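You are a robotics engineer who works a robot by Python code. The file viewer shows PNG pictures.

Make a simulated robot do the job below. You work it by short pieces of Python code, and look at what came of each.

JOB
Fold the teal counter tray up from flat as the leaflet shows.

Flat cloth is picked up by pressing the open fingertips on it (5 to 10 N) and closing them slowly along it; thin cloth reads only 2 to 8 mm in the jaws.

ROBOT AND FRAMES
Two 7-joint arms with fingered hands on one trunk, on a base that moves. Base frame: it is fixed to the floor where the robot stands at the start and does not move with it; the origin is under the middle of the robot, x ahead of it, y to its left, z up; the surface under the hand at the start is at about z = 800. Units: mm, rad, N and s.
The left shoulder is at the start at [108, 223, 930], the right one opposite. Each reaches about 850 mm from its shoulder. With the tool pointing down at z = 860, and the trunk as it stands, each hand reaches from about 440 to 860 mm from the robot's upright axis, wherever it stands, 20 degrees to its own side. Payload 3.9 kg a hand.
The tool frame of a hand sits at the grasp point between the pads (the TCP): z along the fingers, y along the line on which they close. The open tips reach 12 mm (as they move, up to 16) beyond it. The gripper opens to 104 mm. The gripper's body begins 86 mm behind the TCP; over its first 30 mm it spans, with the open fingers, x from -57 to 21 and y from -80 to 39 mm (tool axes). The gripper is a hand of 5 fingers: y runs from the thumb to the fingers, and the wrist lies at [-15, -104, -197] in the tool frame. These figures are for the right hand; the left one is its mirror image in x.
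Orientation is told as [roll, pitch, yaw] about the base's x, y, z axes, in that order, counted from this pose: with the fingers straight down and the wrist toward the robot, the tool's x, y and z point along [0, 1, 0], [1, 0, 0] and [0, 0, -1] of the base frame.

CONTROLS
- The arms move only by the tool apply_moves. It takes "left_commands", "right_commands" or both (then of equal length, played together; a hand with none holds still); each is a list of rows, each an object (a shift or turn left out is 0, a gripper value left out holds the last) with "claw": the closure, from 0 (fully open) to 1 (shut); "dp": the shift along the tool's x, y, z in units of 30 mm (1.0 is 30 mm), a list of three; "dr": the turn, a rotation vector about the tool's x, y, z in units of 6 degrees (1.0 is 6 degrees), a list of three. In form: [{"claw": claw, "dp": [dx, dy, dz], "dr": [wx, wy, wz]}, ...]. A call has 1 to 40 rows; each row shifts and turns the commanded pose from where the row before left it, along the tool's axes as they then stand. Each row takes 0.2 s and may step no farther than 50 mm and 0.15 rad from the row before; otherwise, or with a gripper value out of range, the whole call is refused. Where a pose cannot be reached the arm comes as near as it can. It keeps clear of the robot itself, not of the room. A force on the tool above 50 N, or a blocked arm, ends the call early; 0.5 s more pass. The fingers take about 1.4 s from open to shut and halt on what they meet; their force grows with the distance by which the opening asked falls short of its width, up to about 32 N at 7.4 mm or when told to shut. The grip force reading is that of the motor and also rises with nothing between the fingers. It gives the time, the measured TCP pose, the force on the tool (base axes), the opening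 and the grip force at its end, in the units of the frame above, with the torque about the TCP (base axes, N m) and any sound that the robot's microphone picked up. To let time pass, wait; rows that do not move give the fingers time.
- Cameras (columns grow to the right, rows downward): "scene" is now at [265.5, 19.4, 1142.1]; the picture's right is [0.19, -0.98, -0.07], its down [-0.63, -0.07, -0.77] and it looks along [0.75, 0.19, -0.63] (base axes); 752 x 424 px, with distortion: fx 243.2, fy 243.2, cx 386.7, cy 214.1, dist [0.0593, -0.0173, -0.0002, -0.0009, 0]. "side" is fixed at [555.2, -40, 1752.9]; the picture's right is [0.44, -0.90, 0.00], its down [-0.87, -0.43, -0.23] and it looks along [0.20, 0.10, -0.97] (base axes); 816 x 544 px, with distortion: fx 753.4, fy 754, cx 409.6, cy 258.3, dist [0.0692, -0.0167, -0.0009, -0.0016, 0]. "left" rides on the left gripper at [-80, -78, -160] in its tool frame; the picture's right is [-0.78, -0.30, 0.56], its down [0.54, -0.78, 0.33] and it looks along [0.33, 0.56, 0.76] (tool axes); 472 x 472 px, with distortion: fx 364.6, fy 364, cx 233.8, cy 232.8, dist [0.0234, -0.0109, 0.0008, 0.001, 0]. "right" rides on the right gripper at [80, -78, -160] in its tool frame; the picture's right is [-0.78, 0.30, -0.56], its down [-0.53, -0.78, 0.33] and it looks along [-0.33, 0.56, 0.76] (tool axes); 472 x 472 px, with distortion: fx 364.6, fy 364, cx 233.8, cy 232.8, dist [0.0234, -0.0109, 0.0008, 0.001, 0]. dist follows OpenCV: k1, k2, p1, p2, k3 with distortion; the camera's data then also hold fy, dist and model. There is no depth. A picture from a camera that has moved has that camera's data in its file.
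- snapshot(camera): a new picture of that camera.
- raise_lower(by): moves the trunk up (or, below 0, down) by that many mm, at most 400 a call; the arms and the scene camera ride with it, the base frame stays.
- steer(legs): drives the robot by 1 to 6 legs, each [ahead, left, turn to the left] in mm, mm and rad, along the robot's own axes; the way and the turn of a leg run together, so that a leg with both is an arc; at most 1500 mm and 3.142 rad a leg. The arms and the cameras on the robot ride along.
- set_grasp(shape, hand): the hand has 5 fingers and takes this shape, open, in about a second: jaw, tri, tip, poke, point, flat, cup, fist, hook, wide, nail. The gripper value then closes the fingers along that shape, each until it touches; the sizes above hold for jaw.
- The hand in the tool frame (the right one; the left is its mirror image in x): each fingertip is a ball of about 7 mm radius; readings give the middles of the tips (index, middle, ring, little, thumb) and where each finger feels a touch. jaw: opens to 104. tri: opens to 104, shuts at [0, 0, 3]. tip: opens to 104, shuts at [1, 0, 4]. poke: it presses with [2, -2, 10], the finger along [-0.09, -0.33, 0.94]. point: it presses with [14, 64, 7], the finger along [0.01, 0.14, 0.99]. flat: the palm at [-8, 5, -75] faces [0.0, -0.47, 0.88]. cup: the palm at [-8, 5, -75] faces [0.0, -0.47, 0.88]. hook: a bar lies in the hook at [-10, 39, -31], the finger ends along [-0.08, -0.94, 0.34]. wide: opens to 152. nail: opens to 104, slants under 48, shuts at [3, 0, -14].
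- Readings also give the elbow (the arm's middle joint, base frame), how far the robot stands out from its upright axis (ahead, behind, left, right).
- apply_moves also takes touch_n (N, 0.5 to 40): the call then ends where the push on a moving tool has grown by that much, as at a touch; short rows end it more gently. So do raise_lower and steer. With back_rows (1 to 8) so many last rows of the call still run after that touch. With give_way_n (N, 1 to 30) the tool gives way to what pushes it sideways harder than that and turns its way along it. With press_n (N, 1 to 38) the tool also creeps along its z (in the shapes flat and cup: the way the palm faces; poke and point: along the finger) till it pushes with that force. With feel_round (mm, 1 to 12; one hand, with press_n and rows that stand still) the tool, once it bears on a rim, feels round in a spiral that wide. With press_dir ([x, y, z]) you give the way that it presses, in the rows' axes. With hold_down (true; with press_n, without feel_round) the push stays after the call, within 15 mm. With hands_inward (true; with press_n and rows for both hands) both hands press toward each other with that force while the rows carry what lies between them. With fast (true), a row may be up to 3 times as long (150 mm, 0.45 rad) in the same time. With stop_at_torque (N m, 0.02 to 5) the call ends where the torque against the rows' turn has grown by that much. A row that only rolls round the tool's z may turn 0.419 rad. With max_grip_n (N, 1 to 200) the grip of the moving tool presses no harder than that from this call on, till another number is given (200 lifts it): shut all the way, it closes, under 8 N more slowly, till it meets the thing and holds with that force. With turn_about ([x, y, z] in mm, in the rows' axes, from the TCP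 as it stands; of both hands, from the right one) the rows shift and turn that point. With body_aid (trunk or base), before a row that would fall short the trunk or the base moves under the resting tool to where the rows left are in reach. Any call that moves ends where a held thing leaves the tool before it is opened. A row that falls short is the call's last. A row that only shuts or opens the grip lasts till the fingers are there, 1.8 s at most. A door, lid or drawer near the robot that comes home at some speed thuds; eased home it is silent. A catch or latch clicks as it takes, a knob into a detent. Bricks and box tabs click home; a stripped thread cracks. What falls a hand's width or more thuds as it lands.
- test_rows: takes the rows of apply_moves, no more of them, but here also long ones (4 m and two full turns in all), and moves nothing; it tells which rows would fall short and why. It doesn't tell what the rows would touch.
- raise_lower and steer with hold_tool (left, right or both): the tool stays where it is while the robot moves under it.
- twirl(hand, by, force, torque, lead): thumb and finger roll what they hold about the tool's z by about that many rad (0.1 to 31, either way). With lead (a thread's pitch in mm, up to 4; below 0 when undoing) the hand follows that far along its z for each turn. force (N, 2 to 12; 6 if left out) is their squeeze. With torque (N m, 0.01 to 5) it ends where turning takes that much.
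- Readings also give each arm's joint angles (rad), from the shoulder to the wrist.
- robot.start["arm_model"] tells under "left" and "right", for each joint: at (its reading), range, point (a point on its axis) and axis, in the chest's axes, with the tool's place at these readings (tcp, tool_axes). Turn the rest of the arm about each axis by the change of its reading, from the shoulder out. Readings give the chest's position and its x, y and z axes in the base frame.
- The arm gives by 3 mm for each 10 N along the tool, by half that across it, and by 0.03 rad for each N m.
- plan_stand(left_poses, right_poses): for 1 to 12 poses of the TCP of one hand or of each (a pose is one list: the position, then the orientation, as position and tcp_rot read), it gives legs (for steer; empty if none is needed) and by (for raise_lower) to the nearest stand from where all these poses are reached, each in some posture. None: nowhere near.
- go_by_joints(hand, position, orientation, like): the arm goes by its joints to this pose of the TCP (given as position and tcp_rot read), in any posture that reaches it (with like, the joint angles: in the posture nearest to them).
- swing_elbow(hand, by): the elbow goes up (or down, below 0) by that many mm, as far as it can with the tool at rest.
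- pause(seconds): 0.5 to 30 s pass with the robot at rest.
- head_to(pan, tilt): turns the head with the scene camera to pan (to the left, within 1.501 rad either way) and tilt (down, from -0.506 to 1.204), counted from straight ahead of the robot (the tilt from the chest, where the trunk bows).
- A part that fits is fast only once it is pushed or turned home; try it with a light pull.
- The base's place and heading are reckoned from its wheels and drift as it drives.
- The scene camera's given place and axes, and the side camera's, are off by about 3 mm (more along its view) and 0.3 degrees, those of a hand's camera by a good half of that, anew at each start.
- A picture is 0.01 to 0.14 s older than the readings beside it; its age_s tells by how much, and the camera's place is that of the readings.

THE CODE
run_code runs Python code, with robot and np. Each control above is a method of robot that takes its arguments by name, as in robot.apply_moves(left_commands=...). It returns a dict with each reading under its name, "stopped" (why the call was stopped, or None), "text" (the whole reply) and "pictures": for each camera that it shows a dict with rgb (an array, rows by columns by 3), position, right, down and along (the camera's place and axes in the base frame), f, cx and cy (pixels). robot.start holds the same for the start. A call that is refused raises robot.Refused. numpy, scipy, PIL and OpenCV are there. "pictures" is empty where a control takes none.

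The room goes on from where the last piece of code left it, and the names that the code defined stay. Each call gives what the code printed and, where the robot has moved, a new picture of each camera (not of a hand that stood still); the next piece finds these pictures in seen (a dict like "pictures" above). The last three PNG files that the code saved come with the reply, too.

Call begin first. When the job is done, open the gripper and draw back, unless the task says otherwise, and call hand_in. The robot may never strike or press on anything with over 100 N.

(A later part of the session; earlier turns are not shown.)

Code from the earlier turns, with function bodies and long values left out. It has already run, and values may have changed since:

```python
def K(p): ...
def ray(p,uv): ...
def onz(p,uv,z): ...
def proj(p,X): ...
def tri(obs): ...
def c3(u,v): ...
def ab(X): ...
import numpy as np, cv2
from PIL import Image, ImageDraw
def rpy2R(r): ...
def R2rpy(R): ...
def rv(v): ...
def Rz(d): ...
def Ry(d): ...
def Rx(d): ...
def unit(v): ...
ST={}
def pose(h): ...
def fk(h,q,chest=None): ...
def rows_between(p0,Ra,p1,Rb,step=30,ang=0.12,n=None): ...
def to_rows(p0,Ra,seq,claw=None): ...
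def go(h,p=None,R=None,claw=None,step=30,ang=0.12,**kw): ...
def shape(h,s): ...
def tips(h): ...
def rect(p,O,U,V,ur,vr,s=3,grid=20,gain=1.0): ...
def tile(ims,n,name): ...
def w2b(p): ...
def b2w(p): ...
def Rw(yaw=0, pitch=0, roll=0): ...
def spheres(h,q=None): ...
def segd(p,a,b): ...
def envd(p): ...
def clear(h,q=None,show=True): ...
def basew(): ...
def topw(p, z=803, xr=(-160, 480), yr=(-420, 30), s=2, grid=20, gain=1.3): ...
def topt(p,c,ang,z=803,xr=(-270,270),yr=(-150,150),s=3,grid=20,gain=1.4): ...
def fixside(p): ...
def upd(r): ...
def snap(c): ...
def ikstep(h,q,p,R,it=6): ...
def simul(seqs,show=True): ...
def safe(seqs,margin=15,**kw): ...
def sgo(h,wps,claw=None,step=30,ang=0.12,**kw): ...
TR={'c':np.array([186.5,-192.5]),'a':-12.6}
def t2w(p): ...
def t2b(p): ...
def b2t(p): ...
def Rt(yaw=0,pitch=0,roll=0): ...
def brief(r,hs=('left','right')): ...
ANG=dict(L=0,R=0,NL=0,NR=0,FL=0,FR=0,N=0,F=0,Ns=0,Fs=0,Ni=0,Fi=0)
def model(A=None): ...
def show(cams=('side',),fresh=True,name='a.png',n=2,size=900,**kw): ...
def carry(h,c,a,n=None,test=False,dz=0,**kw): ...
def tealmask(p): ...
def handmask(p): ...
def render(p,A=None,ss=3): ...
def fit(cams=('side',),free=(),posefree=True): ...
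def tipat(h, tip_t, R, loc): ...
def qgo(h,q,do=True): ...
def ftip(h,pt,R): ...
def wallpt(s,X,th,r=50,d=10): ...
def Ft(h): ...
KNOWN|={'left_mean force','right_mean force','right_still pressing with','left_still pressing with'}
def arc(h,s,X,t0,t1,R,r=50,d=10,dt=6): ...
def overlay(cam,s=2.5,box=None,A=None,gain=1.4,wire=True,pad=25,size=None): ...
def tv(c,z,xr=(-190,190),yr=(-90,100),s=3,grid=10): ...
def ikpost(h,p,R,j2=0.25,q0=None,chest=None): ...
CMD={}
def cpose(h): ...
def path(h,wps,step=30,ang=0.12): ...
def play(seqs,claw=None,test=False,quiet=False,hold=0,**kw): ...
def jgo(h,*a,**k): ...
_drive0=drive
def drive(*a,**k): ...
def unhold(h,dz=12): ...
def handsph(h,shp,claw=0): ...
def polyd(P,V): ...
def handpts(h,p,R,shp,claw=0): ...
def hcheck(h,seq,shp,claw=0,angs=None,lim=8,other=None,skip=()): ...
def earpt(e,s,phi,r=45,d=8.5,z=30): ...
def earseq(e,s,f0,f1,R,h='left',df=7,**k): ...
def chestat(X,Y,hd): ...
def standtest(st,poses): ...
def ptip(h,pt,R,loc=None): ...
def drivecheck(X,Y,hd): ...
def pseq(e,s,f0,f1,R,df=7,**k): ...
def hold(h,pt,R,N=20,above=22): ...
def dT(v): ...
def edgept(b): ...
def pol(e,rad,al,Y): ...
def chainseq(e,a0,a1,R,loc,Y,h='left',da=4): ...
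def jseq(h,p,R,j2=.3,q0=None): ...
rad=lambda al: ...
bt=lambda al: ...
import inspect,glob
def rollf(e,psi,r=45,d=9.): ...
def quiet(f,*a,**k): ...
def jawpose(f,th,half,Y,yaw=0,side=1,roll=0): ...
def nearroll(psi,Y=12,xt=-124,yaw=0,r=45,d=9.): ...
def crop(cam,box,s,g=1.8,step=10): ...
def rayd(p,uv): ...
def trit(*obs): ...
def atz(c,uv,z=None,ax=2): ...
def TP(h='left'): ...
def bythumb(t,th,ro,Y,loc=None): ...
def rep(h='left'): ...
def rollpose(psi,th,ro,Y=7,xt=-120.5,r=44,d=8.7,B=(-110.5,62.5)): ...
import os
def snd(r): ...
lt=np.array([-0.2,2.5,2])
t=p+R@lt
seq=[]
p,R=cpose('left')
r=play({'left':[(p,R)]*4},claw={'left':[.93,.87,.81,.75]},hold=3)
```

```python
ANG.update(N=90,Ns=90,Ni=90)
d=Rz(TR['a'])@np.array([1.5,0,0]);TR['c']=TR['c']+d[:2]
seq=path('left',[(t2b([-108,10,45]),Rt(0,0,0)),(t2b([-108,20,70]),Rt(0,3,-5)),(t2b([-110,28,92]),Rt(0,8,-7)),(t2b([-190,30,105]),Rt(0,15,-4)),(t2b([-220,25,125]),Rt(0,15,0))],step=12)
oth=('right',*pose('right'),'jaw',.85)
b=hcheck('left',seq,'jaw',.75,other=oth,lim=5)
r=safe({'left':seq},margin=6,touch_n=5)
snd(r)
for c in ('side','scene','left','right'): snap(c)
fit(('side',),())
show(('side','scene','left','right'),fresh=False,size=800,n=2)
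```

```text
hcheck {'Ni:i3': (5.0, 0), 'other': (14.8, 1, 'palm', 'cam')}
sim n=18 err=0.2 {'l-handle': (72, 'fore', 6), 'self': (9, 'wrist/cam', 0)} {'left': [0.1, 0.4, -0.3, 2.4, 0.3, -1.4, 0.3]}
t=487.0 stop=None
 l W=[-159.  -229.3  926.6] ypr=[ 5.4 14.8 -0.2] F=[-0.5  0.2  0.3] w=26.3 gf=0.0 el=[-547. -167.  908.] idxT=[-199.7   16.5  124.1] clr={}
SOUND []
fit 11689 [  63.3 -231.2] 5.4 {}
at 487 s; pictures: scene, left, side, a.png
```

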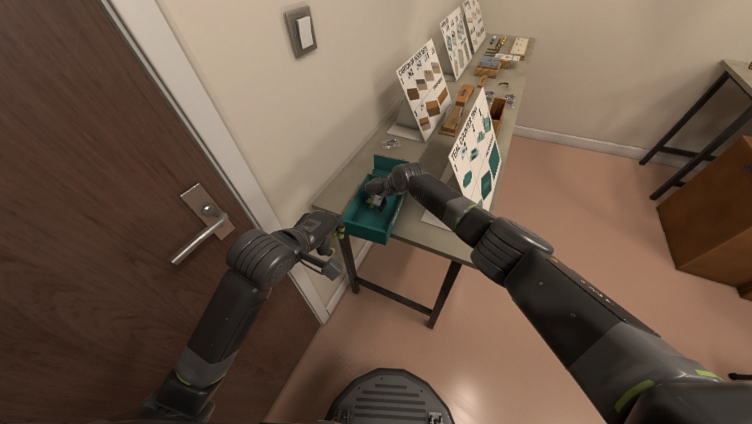

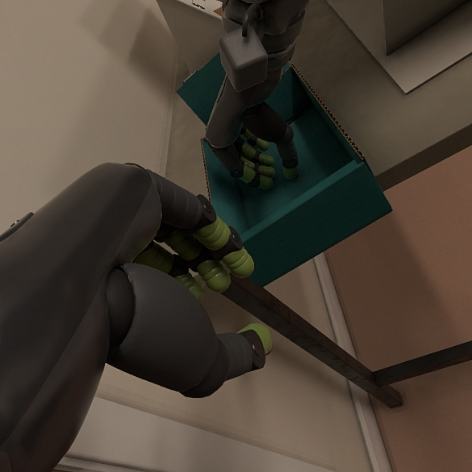

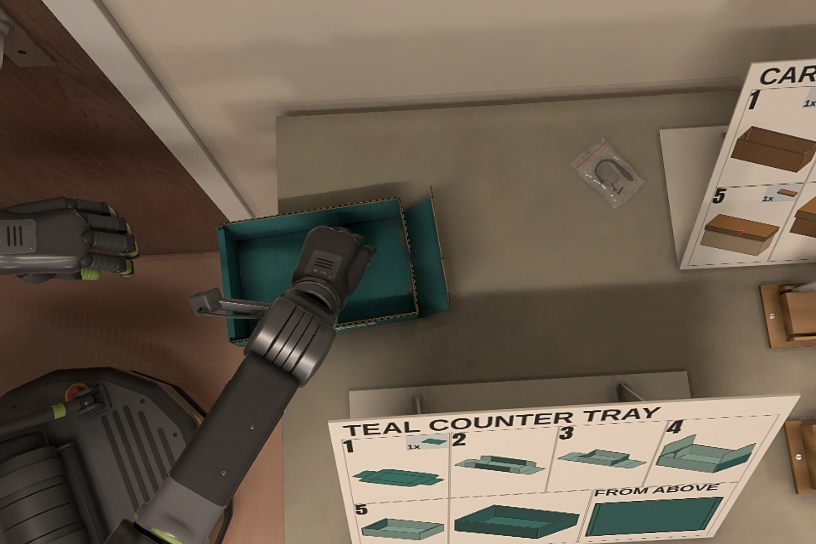

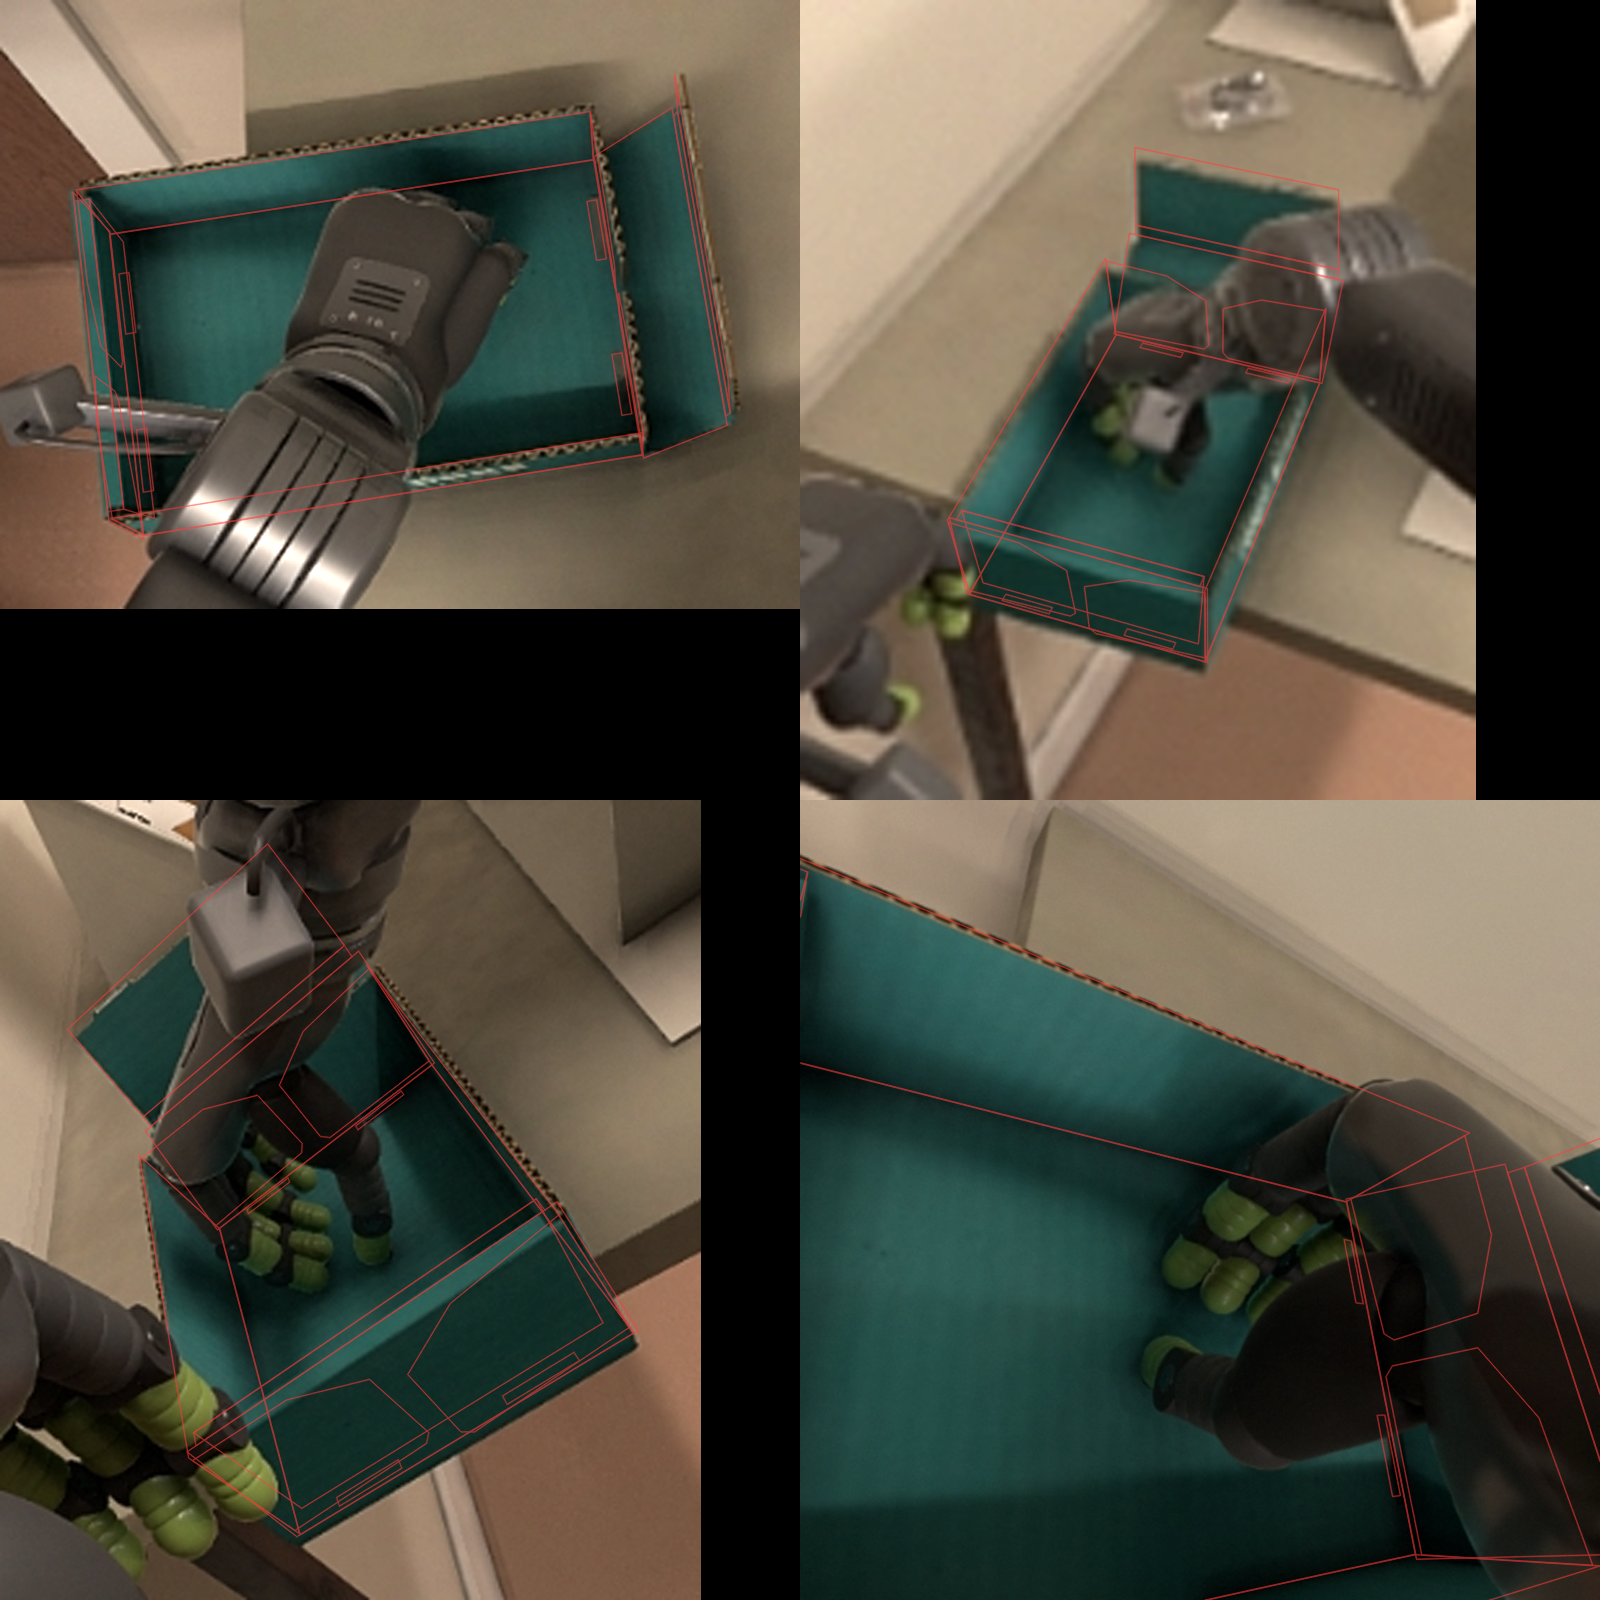

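```python
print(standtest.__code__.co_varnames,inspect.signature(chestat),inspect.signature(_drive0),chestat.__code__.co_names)
def farpose(f,th,half,Y,ro=0,yaw=0):
    R=Rt(yaw,th,ro);return t2b([f[0],Y,f[1]])-R@np.array([0,-half,2.]),R
LPs=[farpose((172,150),0,59,0),farpose((168,106),0,59,0),farpose((83,110),0,59,0),farpose((61,77),0,45,0),farpose((96,24),8,12,0),farpose((96,24),-3,12,0)]
RHp=(t2b([-30,3,14]),Rt(56,20))
for st in ((-380,-510,14),(-350,-505,14),(-320,-500,12),(-300,-500,12)):
    ch=chestat(*st);print(st)
    for h,(p,R) in [('right',RHp)]+[('left',x) for x in LPs]:
        q,e=ikpost(h,p,R,0.25,chest=ch)
        old=(ST['chest position'],ST['chest axes']);ST['chest position']=ch[0];ST['chest axes']=ch[1].T
        c=clear(h,q,False);el=b2w(fk(h,q)[2][3])
        ST['chest position'],ST['chest axes']=old
        print('  ',h,round(e,1),np.round(q,1).tolist(),{k:v for k,v in c.items() if v[0]<90 and k!='table'},np.round(el))
```

```text
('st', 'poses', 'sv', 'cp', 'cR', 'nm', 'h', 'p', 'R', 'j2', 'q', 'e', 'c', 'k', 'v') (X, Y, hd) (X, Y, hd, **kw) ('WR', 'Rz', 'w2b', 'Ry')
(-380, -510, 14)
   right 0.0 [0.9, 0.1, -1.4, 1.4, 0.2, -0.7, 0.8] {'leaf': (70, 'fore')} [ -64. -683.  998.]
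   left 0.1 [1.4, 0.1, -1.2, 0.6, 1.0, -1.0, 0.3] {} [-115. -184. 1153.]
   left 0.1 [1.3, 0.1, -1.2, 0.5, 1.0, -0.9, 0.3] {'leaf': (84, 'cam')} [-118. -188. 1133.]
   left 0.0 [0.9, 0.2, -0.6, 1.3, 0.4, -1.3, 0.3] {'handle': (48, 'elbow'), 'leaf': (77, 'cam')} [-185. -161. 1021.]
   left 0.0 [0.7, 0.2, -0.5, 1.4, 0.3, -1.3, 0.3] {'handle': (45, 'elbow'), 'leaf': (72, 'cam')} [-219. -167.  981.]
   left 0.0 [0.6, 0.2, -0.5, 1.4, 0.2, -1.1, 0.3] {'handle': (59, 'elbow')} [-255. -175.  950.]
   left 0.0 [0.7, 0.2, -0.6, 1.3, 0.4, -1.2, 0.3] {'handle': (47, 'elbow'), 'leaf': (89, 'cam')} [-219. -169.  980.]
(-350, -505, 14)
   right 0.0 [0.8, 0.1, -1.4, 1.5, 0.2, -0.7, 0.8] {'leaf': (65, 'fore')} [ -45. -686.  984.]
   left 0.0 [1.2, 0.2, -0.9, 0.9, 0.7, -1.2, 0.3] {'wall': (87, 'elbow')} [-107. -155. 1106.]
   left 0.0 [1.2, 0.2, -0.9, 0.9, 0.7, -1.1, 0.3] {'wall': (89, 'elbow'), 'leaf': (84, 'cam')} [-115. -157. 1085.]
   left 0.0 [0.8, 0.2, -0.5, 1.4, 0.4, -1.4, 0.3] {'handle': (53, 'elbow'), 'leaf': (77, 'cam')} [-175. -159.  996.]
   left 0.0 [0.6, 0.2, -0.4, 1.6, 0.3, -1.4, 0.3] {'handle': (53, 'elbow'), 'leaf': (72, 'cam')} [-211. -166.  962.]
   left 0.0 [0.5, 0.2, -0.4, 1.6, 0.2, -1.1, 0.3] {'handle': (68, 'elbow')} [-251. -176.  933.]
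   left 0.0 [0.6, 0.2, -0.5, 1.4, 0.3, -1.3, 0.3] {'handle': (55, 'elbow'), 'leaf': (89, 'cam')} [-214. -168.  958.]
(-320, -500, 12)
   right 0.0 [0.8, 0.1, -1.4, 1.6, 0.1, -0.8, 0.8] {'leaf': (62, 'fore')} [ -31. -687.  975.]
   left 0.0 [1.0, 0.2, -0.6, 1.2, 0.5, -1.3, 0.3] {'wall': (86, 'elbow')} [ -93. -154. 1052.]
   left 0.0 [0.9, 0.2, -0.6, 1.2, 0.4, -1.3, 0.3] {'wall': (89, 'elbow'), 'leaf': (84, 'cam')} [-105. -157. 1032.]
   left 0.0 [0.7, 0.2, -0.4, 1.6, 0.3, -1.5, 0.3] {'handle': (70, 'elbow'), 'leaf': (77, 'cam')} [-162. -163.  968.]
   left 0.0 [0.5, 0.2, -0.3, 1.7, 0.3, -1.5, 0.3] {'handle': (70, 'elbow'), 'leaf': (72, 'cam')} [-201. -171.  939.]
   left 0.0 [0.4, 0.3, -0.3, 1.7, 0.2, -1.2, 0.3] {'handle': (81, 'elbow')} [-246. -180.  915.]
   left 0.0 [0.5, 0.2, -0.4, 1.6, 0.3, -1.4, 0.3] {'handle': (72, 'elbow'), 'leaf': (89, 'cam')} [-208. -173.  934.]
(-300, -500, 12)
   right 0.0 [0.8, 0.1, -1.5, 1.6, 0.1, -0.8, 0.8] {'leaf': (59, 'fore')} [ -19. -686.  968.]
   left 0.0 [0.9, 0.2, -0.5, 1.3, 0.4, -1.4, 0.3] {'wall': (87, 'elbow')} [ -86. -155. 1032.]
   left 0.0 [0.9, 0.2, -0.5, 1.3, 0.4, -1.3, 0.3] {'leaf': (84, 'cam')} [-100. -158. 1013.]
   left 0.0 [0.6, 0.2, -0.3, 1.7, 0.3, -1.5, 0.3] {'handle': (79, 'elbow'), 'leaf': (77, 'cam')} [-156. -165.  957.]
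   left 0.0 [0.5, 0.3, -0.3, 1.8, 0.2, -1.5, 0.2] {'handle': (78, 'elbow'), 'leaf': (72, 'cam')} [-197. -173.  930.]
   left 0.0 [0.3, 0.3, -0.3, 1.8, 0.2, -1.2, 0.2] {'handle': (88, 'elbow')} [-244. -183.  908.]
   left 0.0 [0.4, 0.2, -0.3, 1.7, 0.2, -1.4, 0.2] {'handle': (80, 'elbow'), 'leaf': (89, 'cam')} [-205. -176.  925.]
at 487 s; pictures: none, as the robot has not moved
```

```python
oth2=('right',*RHp,'jaw',.85)
hcheck('left',LPs,'jaw',[0,0,0,.27,.9,.9],other=oth2,lim=-100)
hcheck('right',[RHp],'jaw',.85,lim=25)
r=unhold('right',14)
p,R=pose('right')
seq=path('right',[(p+[0,0,75],R),(t2b([-60,-30,125]),Rt(56,12)),(t2b([-250,-110,135]),Rt(56,20))],step=20)
hcheck('right',seq,'jaw',.85,lim=15,other=('left',*pose('left'),'jaw',.75))
simul({'right':seq})
```

```text
hcheck {'other': (30.2, 3, 't3', 'l1')}
hcheck {'base:i2': (20.0, 0), 'base:i3': (7.4, 0), 'base:m2': (23.3, 0), 'base:m3': (7.4, 0), 'base:r3': (11.8, 0), 'base:t2': (12.0, 0), 'base:t3': (-1.9, 0), 'R:palm': (24.3, 0), 'R:t1': (18.5, 0)}
hcheck {'other': (29.5, 14, 'cam', 'cam')}
sim n=20 err=0.0 {'r-leaf': (14, 'fore', 1), 'self': (29, 'cam/cam', 14)} {'right': [0.7, 0.6, -1.3, 2.4, 0.2, -1.3, 0.9]}
at 488 s; pictures: scene, right, side
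```

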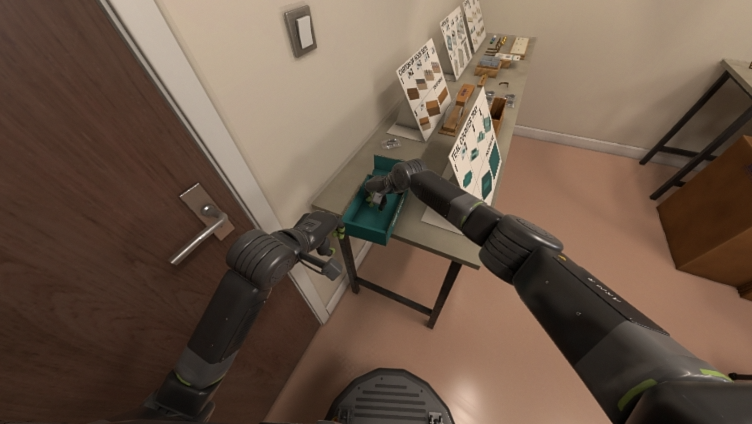

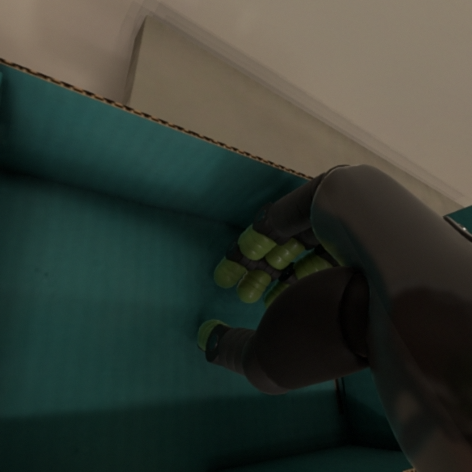

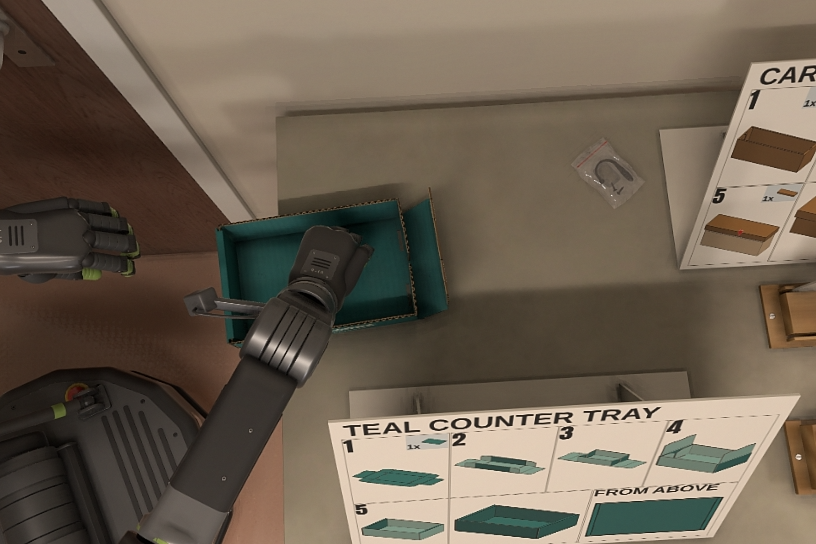

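```python
r=sgo('left',[(t2b([-190,40,215]),Rt(0,12))],step=25)
p,R=cpose('right')
seq=path('right',[(t2b([-25,10,50]),Rt(60,3)),(t2b([-45,5,100]),Rt(54,6)),(t2b([-100,-40,115]),Rt(50,12)),(t2b([-240,-120,130]),Rt(50,18))],step=20)
hcheck('right',seq,'jaw',.85,lim=15,other=('left',*pose('left'),'jaw',.75))
r=safe({'right':seq},margin=20)
drivecheck(-320,-500,12)
```

```text
sim n=4 err=0.0 {'l-wall': (70, 'elbow', 3), 'l-handle': (53, 'fore', 3), 'self': (72, 'palm/cam', 0)} {'left': [0.5, 0.4, -0.3, 2.3, 0.4, -1.8, 0.3]}
t=489.3 stop=None
 l W=[-129.9 -211.3 1016.5] ypr=[ 5.4 12.1  0. ] F=[-0.1 -0.2  1.2] w=26.3 gf=0.1 el=[-442. -138.  944.] idxT=[-169.7   31.3  213.1] clr={'handle': (56, 'fore')}
hcheck {'other': (20.9, 5, 'cam', 'i1')}
sim n=19 err=0.0 {'r-leaf': (31, 'fore', 0), 'self': (12, 'palm/cam', 5)} {'right': [0.8, 0.5, -1.3, 2.4, 0.1, -1.4, 1.0]}
Traceback (most recent call last):
  File "code105", line 5, in <module>
    r=safe({'right':seq},margin=20)
Exception: pre-check failed
at 489 s; pictures: scene, left, side
```

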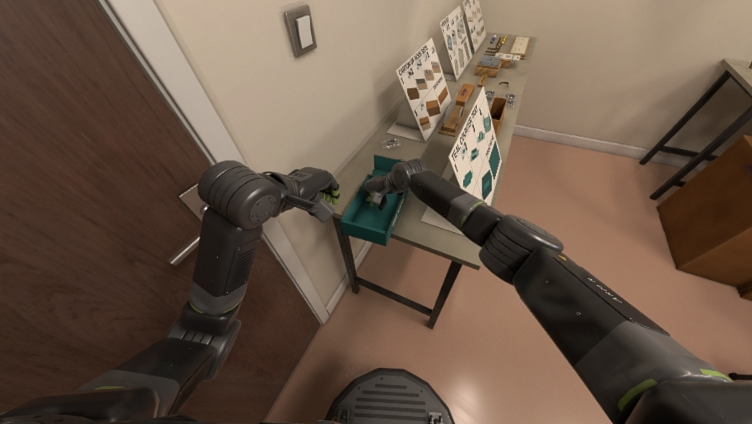

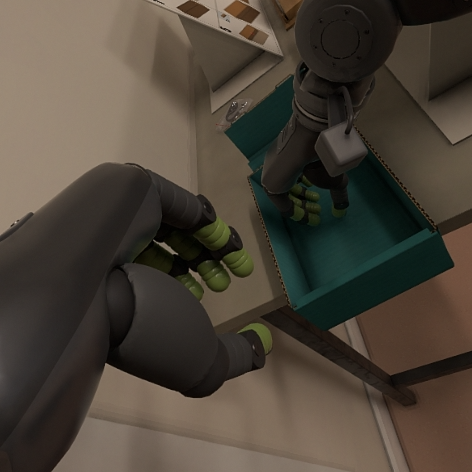

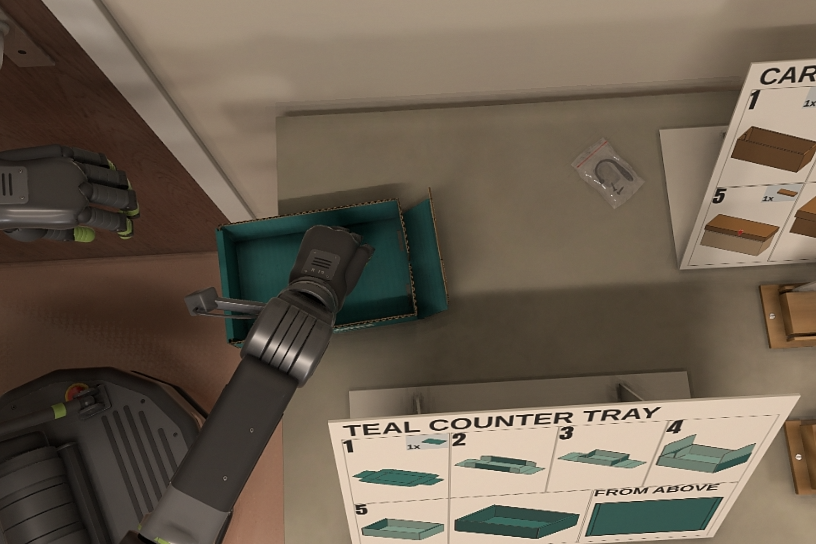

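```python
cands=[[((-30,-10,55),(62,5)),((-50,-25,100),(60,8)),((-110,-75,115),(58,14)),((-240,-150,130),(52,18))],
[((-25,0,55),(64,6)),((-50,-15,98),(62,12)),((-110,-70,110),(60,18)),((-240,-150,120),(52,20))]]
for cnd in cands:
    seq=path('right',[(t2b(a),Rt(*b)) for a,b in cnd],step=20)
    hcheck('right',seq,'jaw',.85,lim=15,other=('left',*pose('left'),'jaw',.75));simul({'right':seq})
```

```text
hcheck {'other': (56.5, 2, 'cam', 'i3')}
sim n=18 err=0.0 {'r-leaf': (27, 'fore', 0), 'self': (56, 'palm/cam', 4)} {'right': [0.7, 0.7, -1.2, 2.4, 0.2, -1.3, 0.9]}
hcheck {'other': (55.1, 2, 'cam', 'i3')}
sim n=19 err=0.0 {'r-leaf': (26, 'fore', 0), 'self': (59, 'palm/cam', 4)} {'right': [0.6, 0.7, -1.1, 2.4, 0.1, -1.2, 0.8]}
at 489 s; pictures: none, as the robot has not moved
```

```python
seq=path('right',[(t2b(a),Rt(*b)) for a,b in cands[0]],step=20)
r=safe({'right':seq},margin=20)
r=upd(robot.swing_elbow(hand='left',by=-15));CMD.clear();brief(r,['left'])
drivecheck(-320,-500,12)
```

```text
sim n=18 err=0.0 {'r-leaf': (27, 'fore', 0), 'self': (56, 'palm/cam', 4)} {'right': [0.7, 0.7, -1.2, 2.4, 0.2, -1.3, 0.9]}
t=494.0 stop=None
 r W=[-161.4 -403.2  935. ] ypr=[57.4 17.9  0.2] F=[-0.7 -0.1 -0.5] w=17.2 gf=0.0 el=[-154. -825. 1002.] idxT=[-235.5 -134.1  132.2] clr={}
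t=494.8 stop=None
 l W=[-130.8 -211.8 1016.5] ypr=[ 5.4 12.  -0. ] F=[ 1.3 -0.   0.1] w=26.3 gf=0.1 el=[-431. -173.  930.] idxT=[-170.7   30.9  213. ] clr={}
drivecheck {'lhandle': (54, 'elbow'), 'rleaf': (23, 'palm')} {'left': array([  6.5, -28.2, 215.2]), 'right': array([ -71.7, -205.6,  132.7])}
at 495 s; pictures: scene, right, side
```

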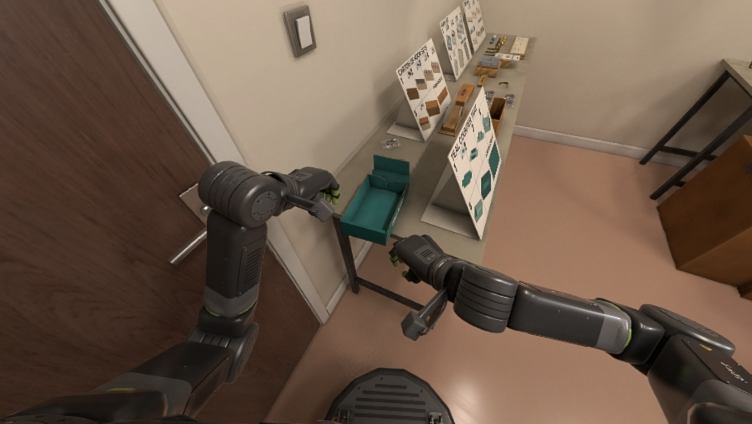

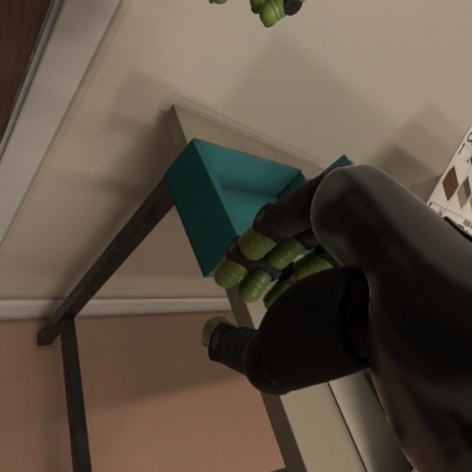

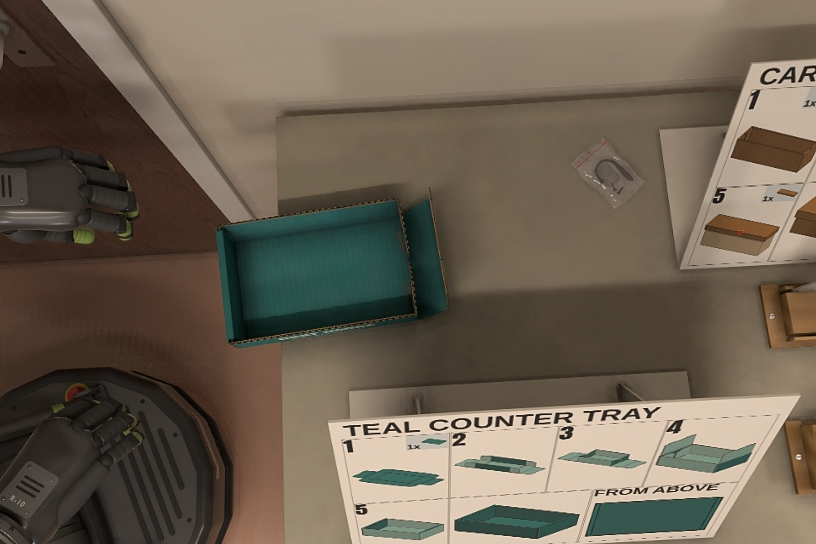

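```python
r=sgo('right',[(t2b([-275,-125,125]),Rt(52,18))],step=20)
m=drivecheck(-320,-500,12);print(m)
```

```text
sim n=3 err=0.0 {} {'right': [0.7, 0.5, -1.3, 2.4, 0.1, -1.4, 0.9]}
t=495.7 stop=None
 r W=[-199.9 -380.7  930. ] ypr=[57.6 18.  -0.4] F=[ 0.1 -0.   0. ] w=17.2 gf=0.1 el=[-166. -782.  976.] idxT=[-271.7 -108.1  127.1] clr={}
drivecheck {'lhandle': (54, 'elbow'), 'rleaf': (56, 'palm')} {'left': array([  6.4, -28.7, 214.4]), 'right': array([-101.8, -174.1,  127.3])}
54
at 496 s; pictures: scene, right, side
```

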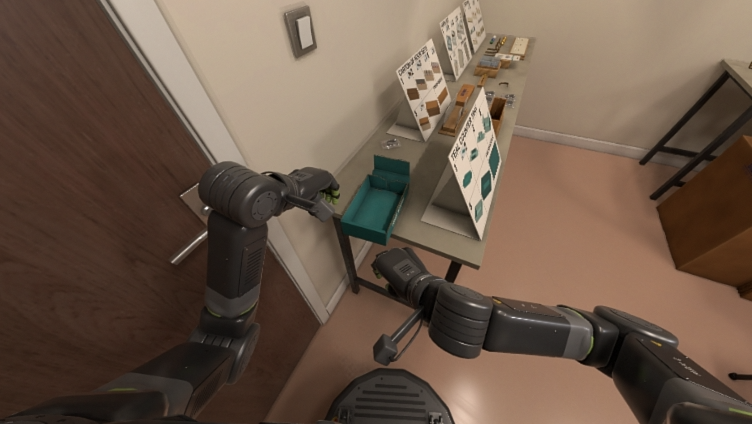

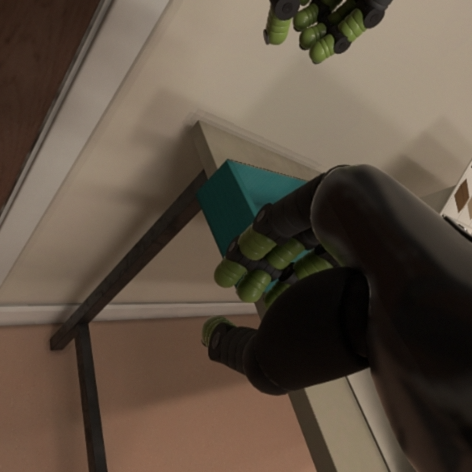

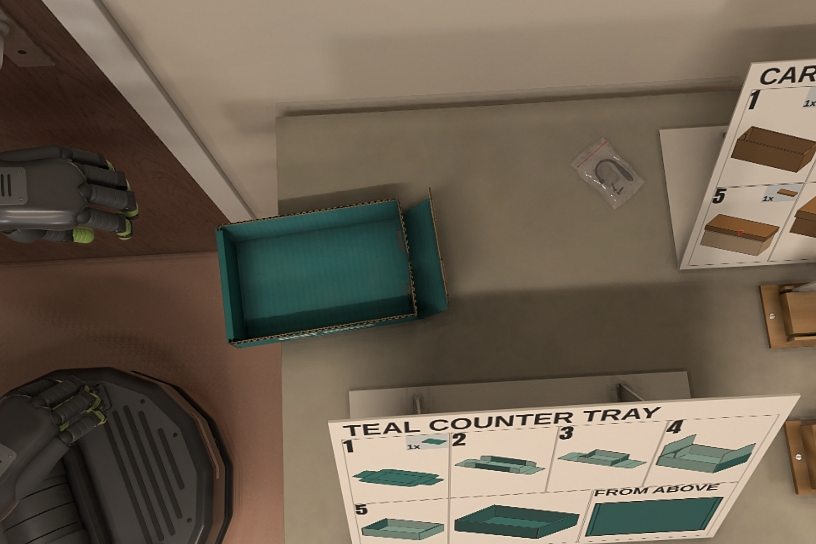

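```python
r=drive(-320,-500,12);print(basew())
r=sgo('left',[(t2b([110,0,190]),Rt(0,3))],step=25,claw=0)
for c in ('side','scene','left','right'): snap(c)
fit(('side',),())
show(('side','scene','left','right'),fresh=False,size=800,n=2)
```

```text
None (array([-317.5, -499. ]), np.float64(12.159657870471605))
(array([-317.5, -499. ]), np.float64(12.159657870471605))
sim n=5 err=0.0 {'l-handle': (66, 'elbow', 0)} {'left': [0.7, 0.2, -0.3, 1.8, 0.3, -1.7, 0.2]}
t=499.5 stop=None
 l W=[ 174.5 -220.5  993.1] ypr=[5.7 2.9 0.2] F=[-0.7  0.3 -0.9] w=99.8 gf=0.1 el=[-153. -161.  973.] idxT=[170.   -5.7 188.7] clr={}
fit 7357 [  61.  -231.9] 5.6 {}
at 499 s; pictures: scene, right, left, side, a.png
```

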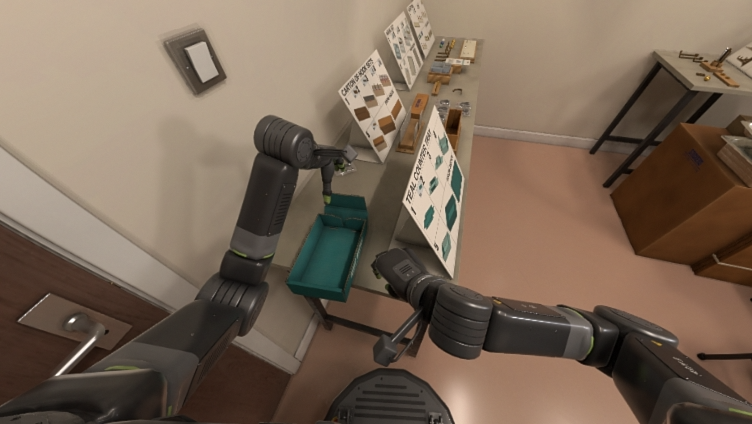

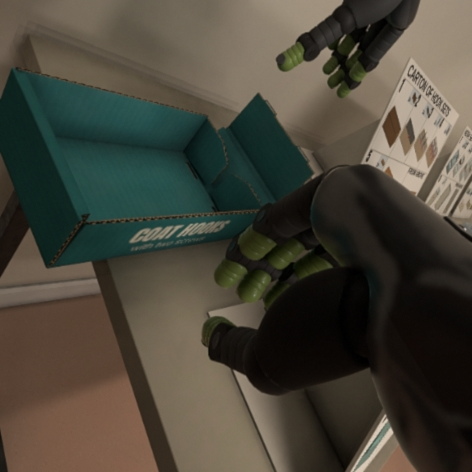

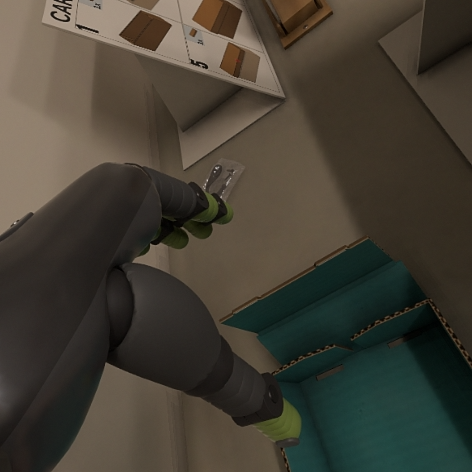

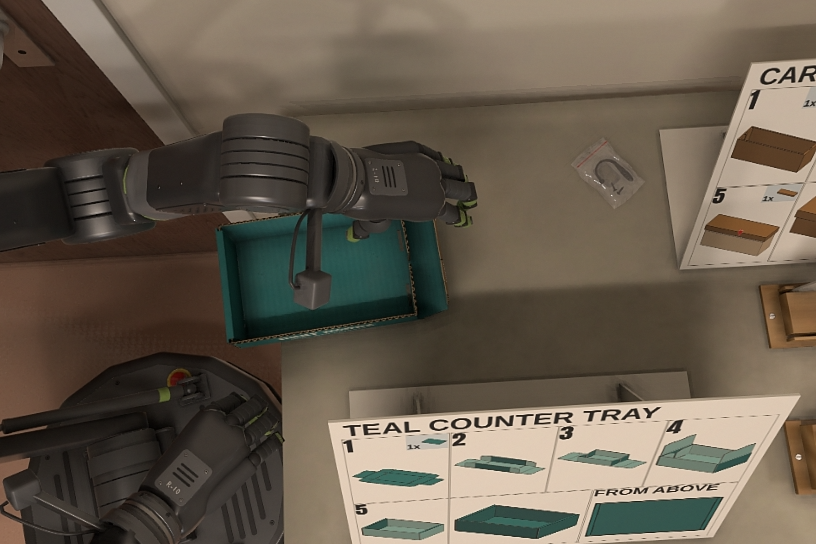

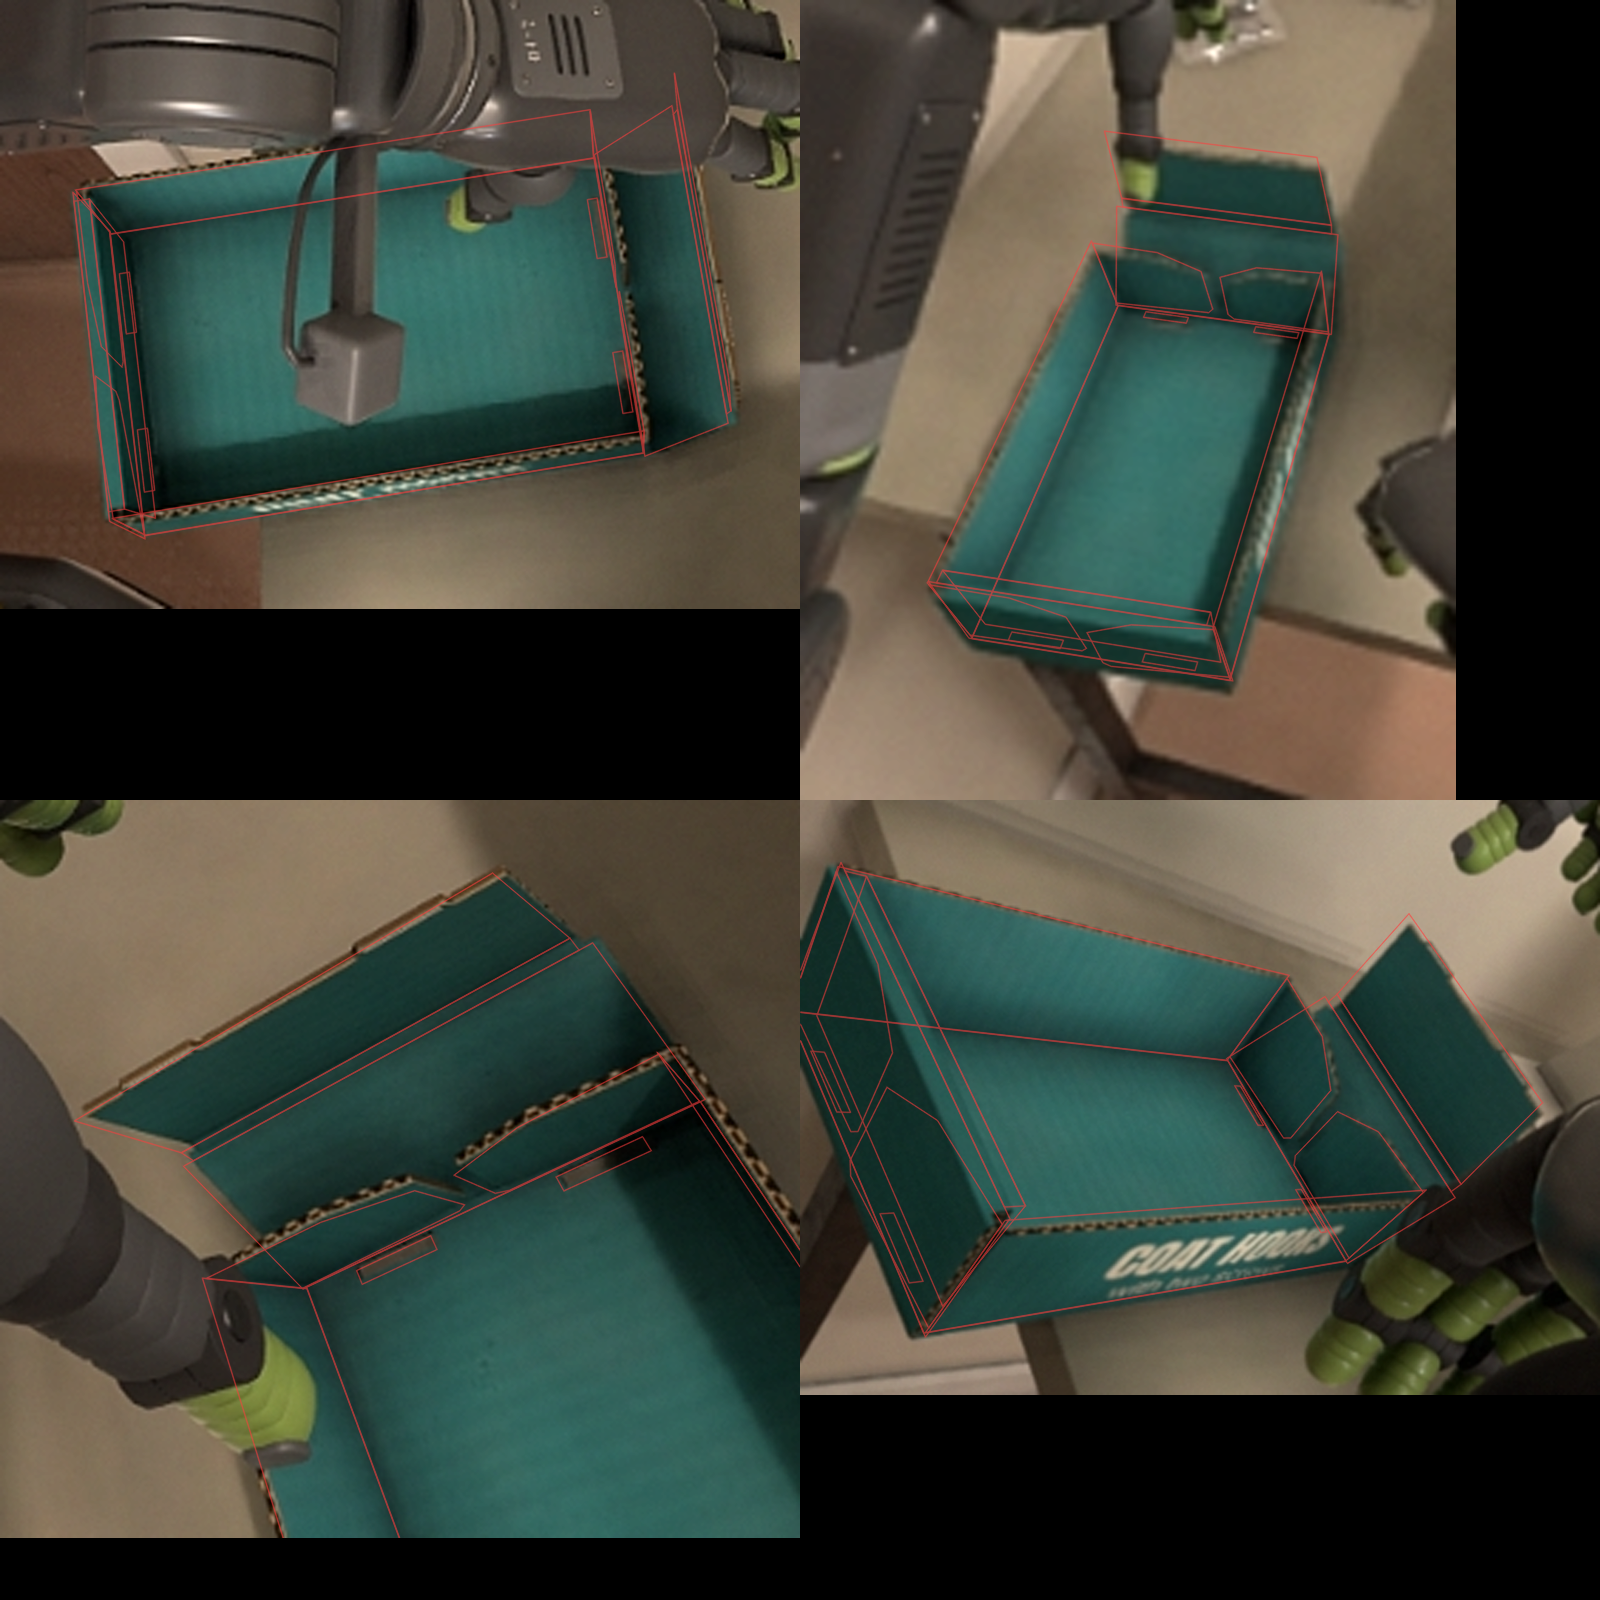

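```python
r=sgo('left',[farpose((175,160),0,59,0)],step=25)
RH=Rt(56,20)
seq=path('right',[(t2b([-70,-60,110]),RH),(t2b([-30,3,85]),RH),(t2b([-30,3,45]),RH)],step=20)
hcheck('right',seq,'jaw',.85,lim=15,other=('left',*pose('left'),'jaw',0))
r=safe({'right':seq},margin=20)
r=hold('right',(-30,3),RH,14,above=24)
rep('right')
for c in ('side','left','right'): snap(c)
fit(('side',),())
show(('side','left','right'),fresh=False,size=650,n=3)
```

```text
sim n=5 err=0.0 {} {'left': [1.0, 0.1, -0.3, 1.2, 0.3, -1.4, 0.2]}
t=501.1 stop=None
 l W=[ 295.8 -208.6  967.2] ypr=[ 5.6  0.1 -0.1] F=[ 0.4 -0.  -0.4] w=99.8 gf=0.1 el=[ -87. -169. 1048.] idxT=[294.   -5.9 160. ] clr={}
hcheck {'other': (146.3, 9, 'l1', 't3')}
sim n=12 err=0.0 {'r-leaf': (57, 'palm', 0), 'self': (40, 'elbow/cam', 9)} {'right': [0.8, 0.1, -1.4, 1.7, 0.2, -0.9, 0.7]}
t=504.4 stop=None
 r W=[  34.6 -231.4  846.3] ypr=[61.9 19.7  0. ] F=[ 0.7 -0.   0. ] w=17.2 gf=0.1 el=[ -29. -685.  973.] idxT=[-23.1  19.3  43.9] clr={'leaf': (62, 'fore')}
t=507.9 stop=None
 r W=[  32.2 -232.   820.1] ypr=[61.8 20.1  0.1] F=[ 0.4 -3.5 13.9] w=16.1 gf=0.0 el=[ -42. -686.  961.] idxT=[-25.6  18.9  17.8] clr={'leaf': (65, 'fore')} touch=[None, None, None, None, [4.4, -15.0, 11.1]]
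tips [[-25.6, 18.9, 17.8], [-11.5, 8.2, 18.1], [2.4, 0.4, 20.0], [14.9, -10.6, 33.7], [-35.0, -6.7, 9.6]] F [ 0.1 -3.5 13.9] Fr [-0.4  0.3 -1. ] w 16.1 tool y [ 14.8  13.9  15.7  18.4 -12.9]
fit 9504 [  62.4 -229.5] 5.5 {}
at 508 s; pictures: scene, right, left, side, a.png
```

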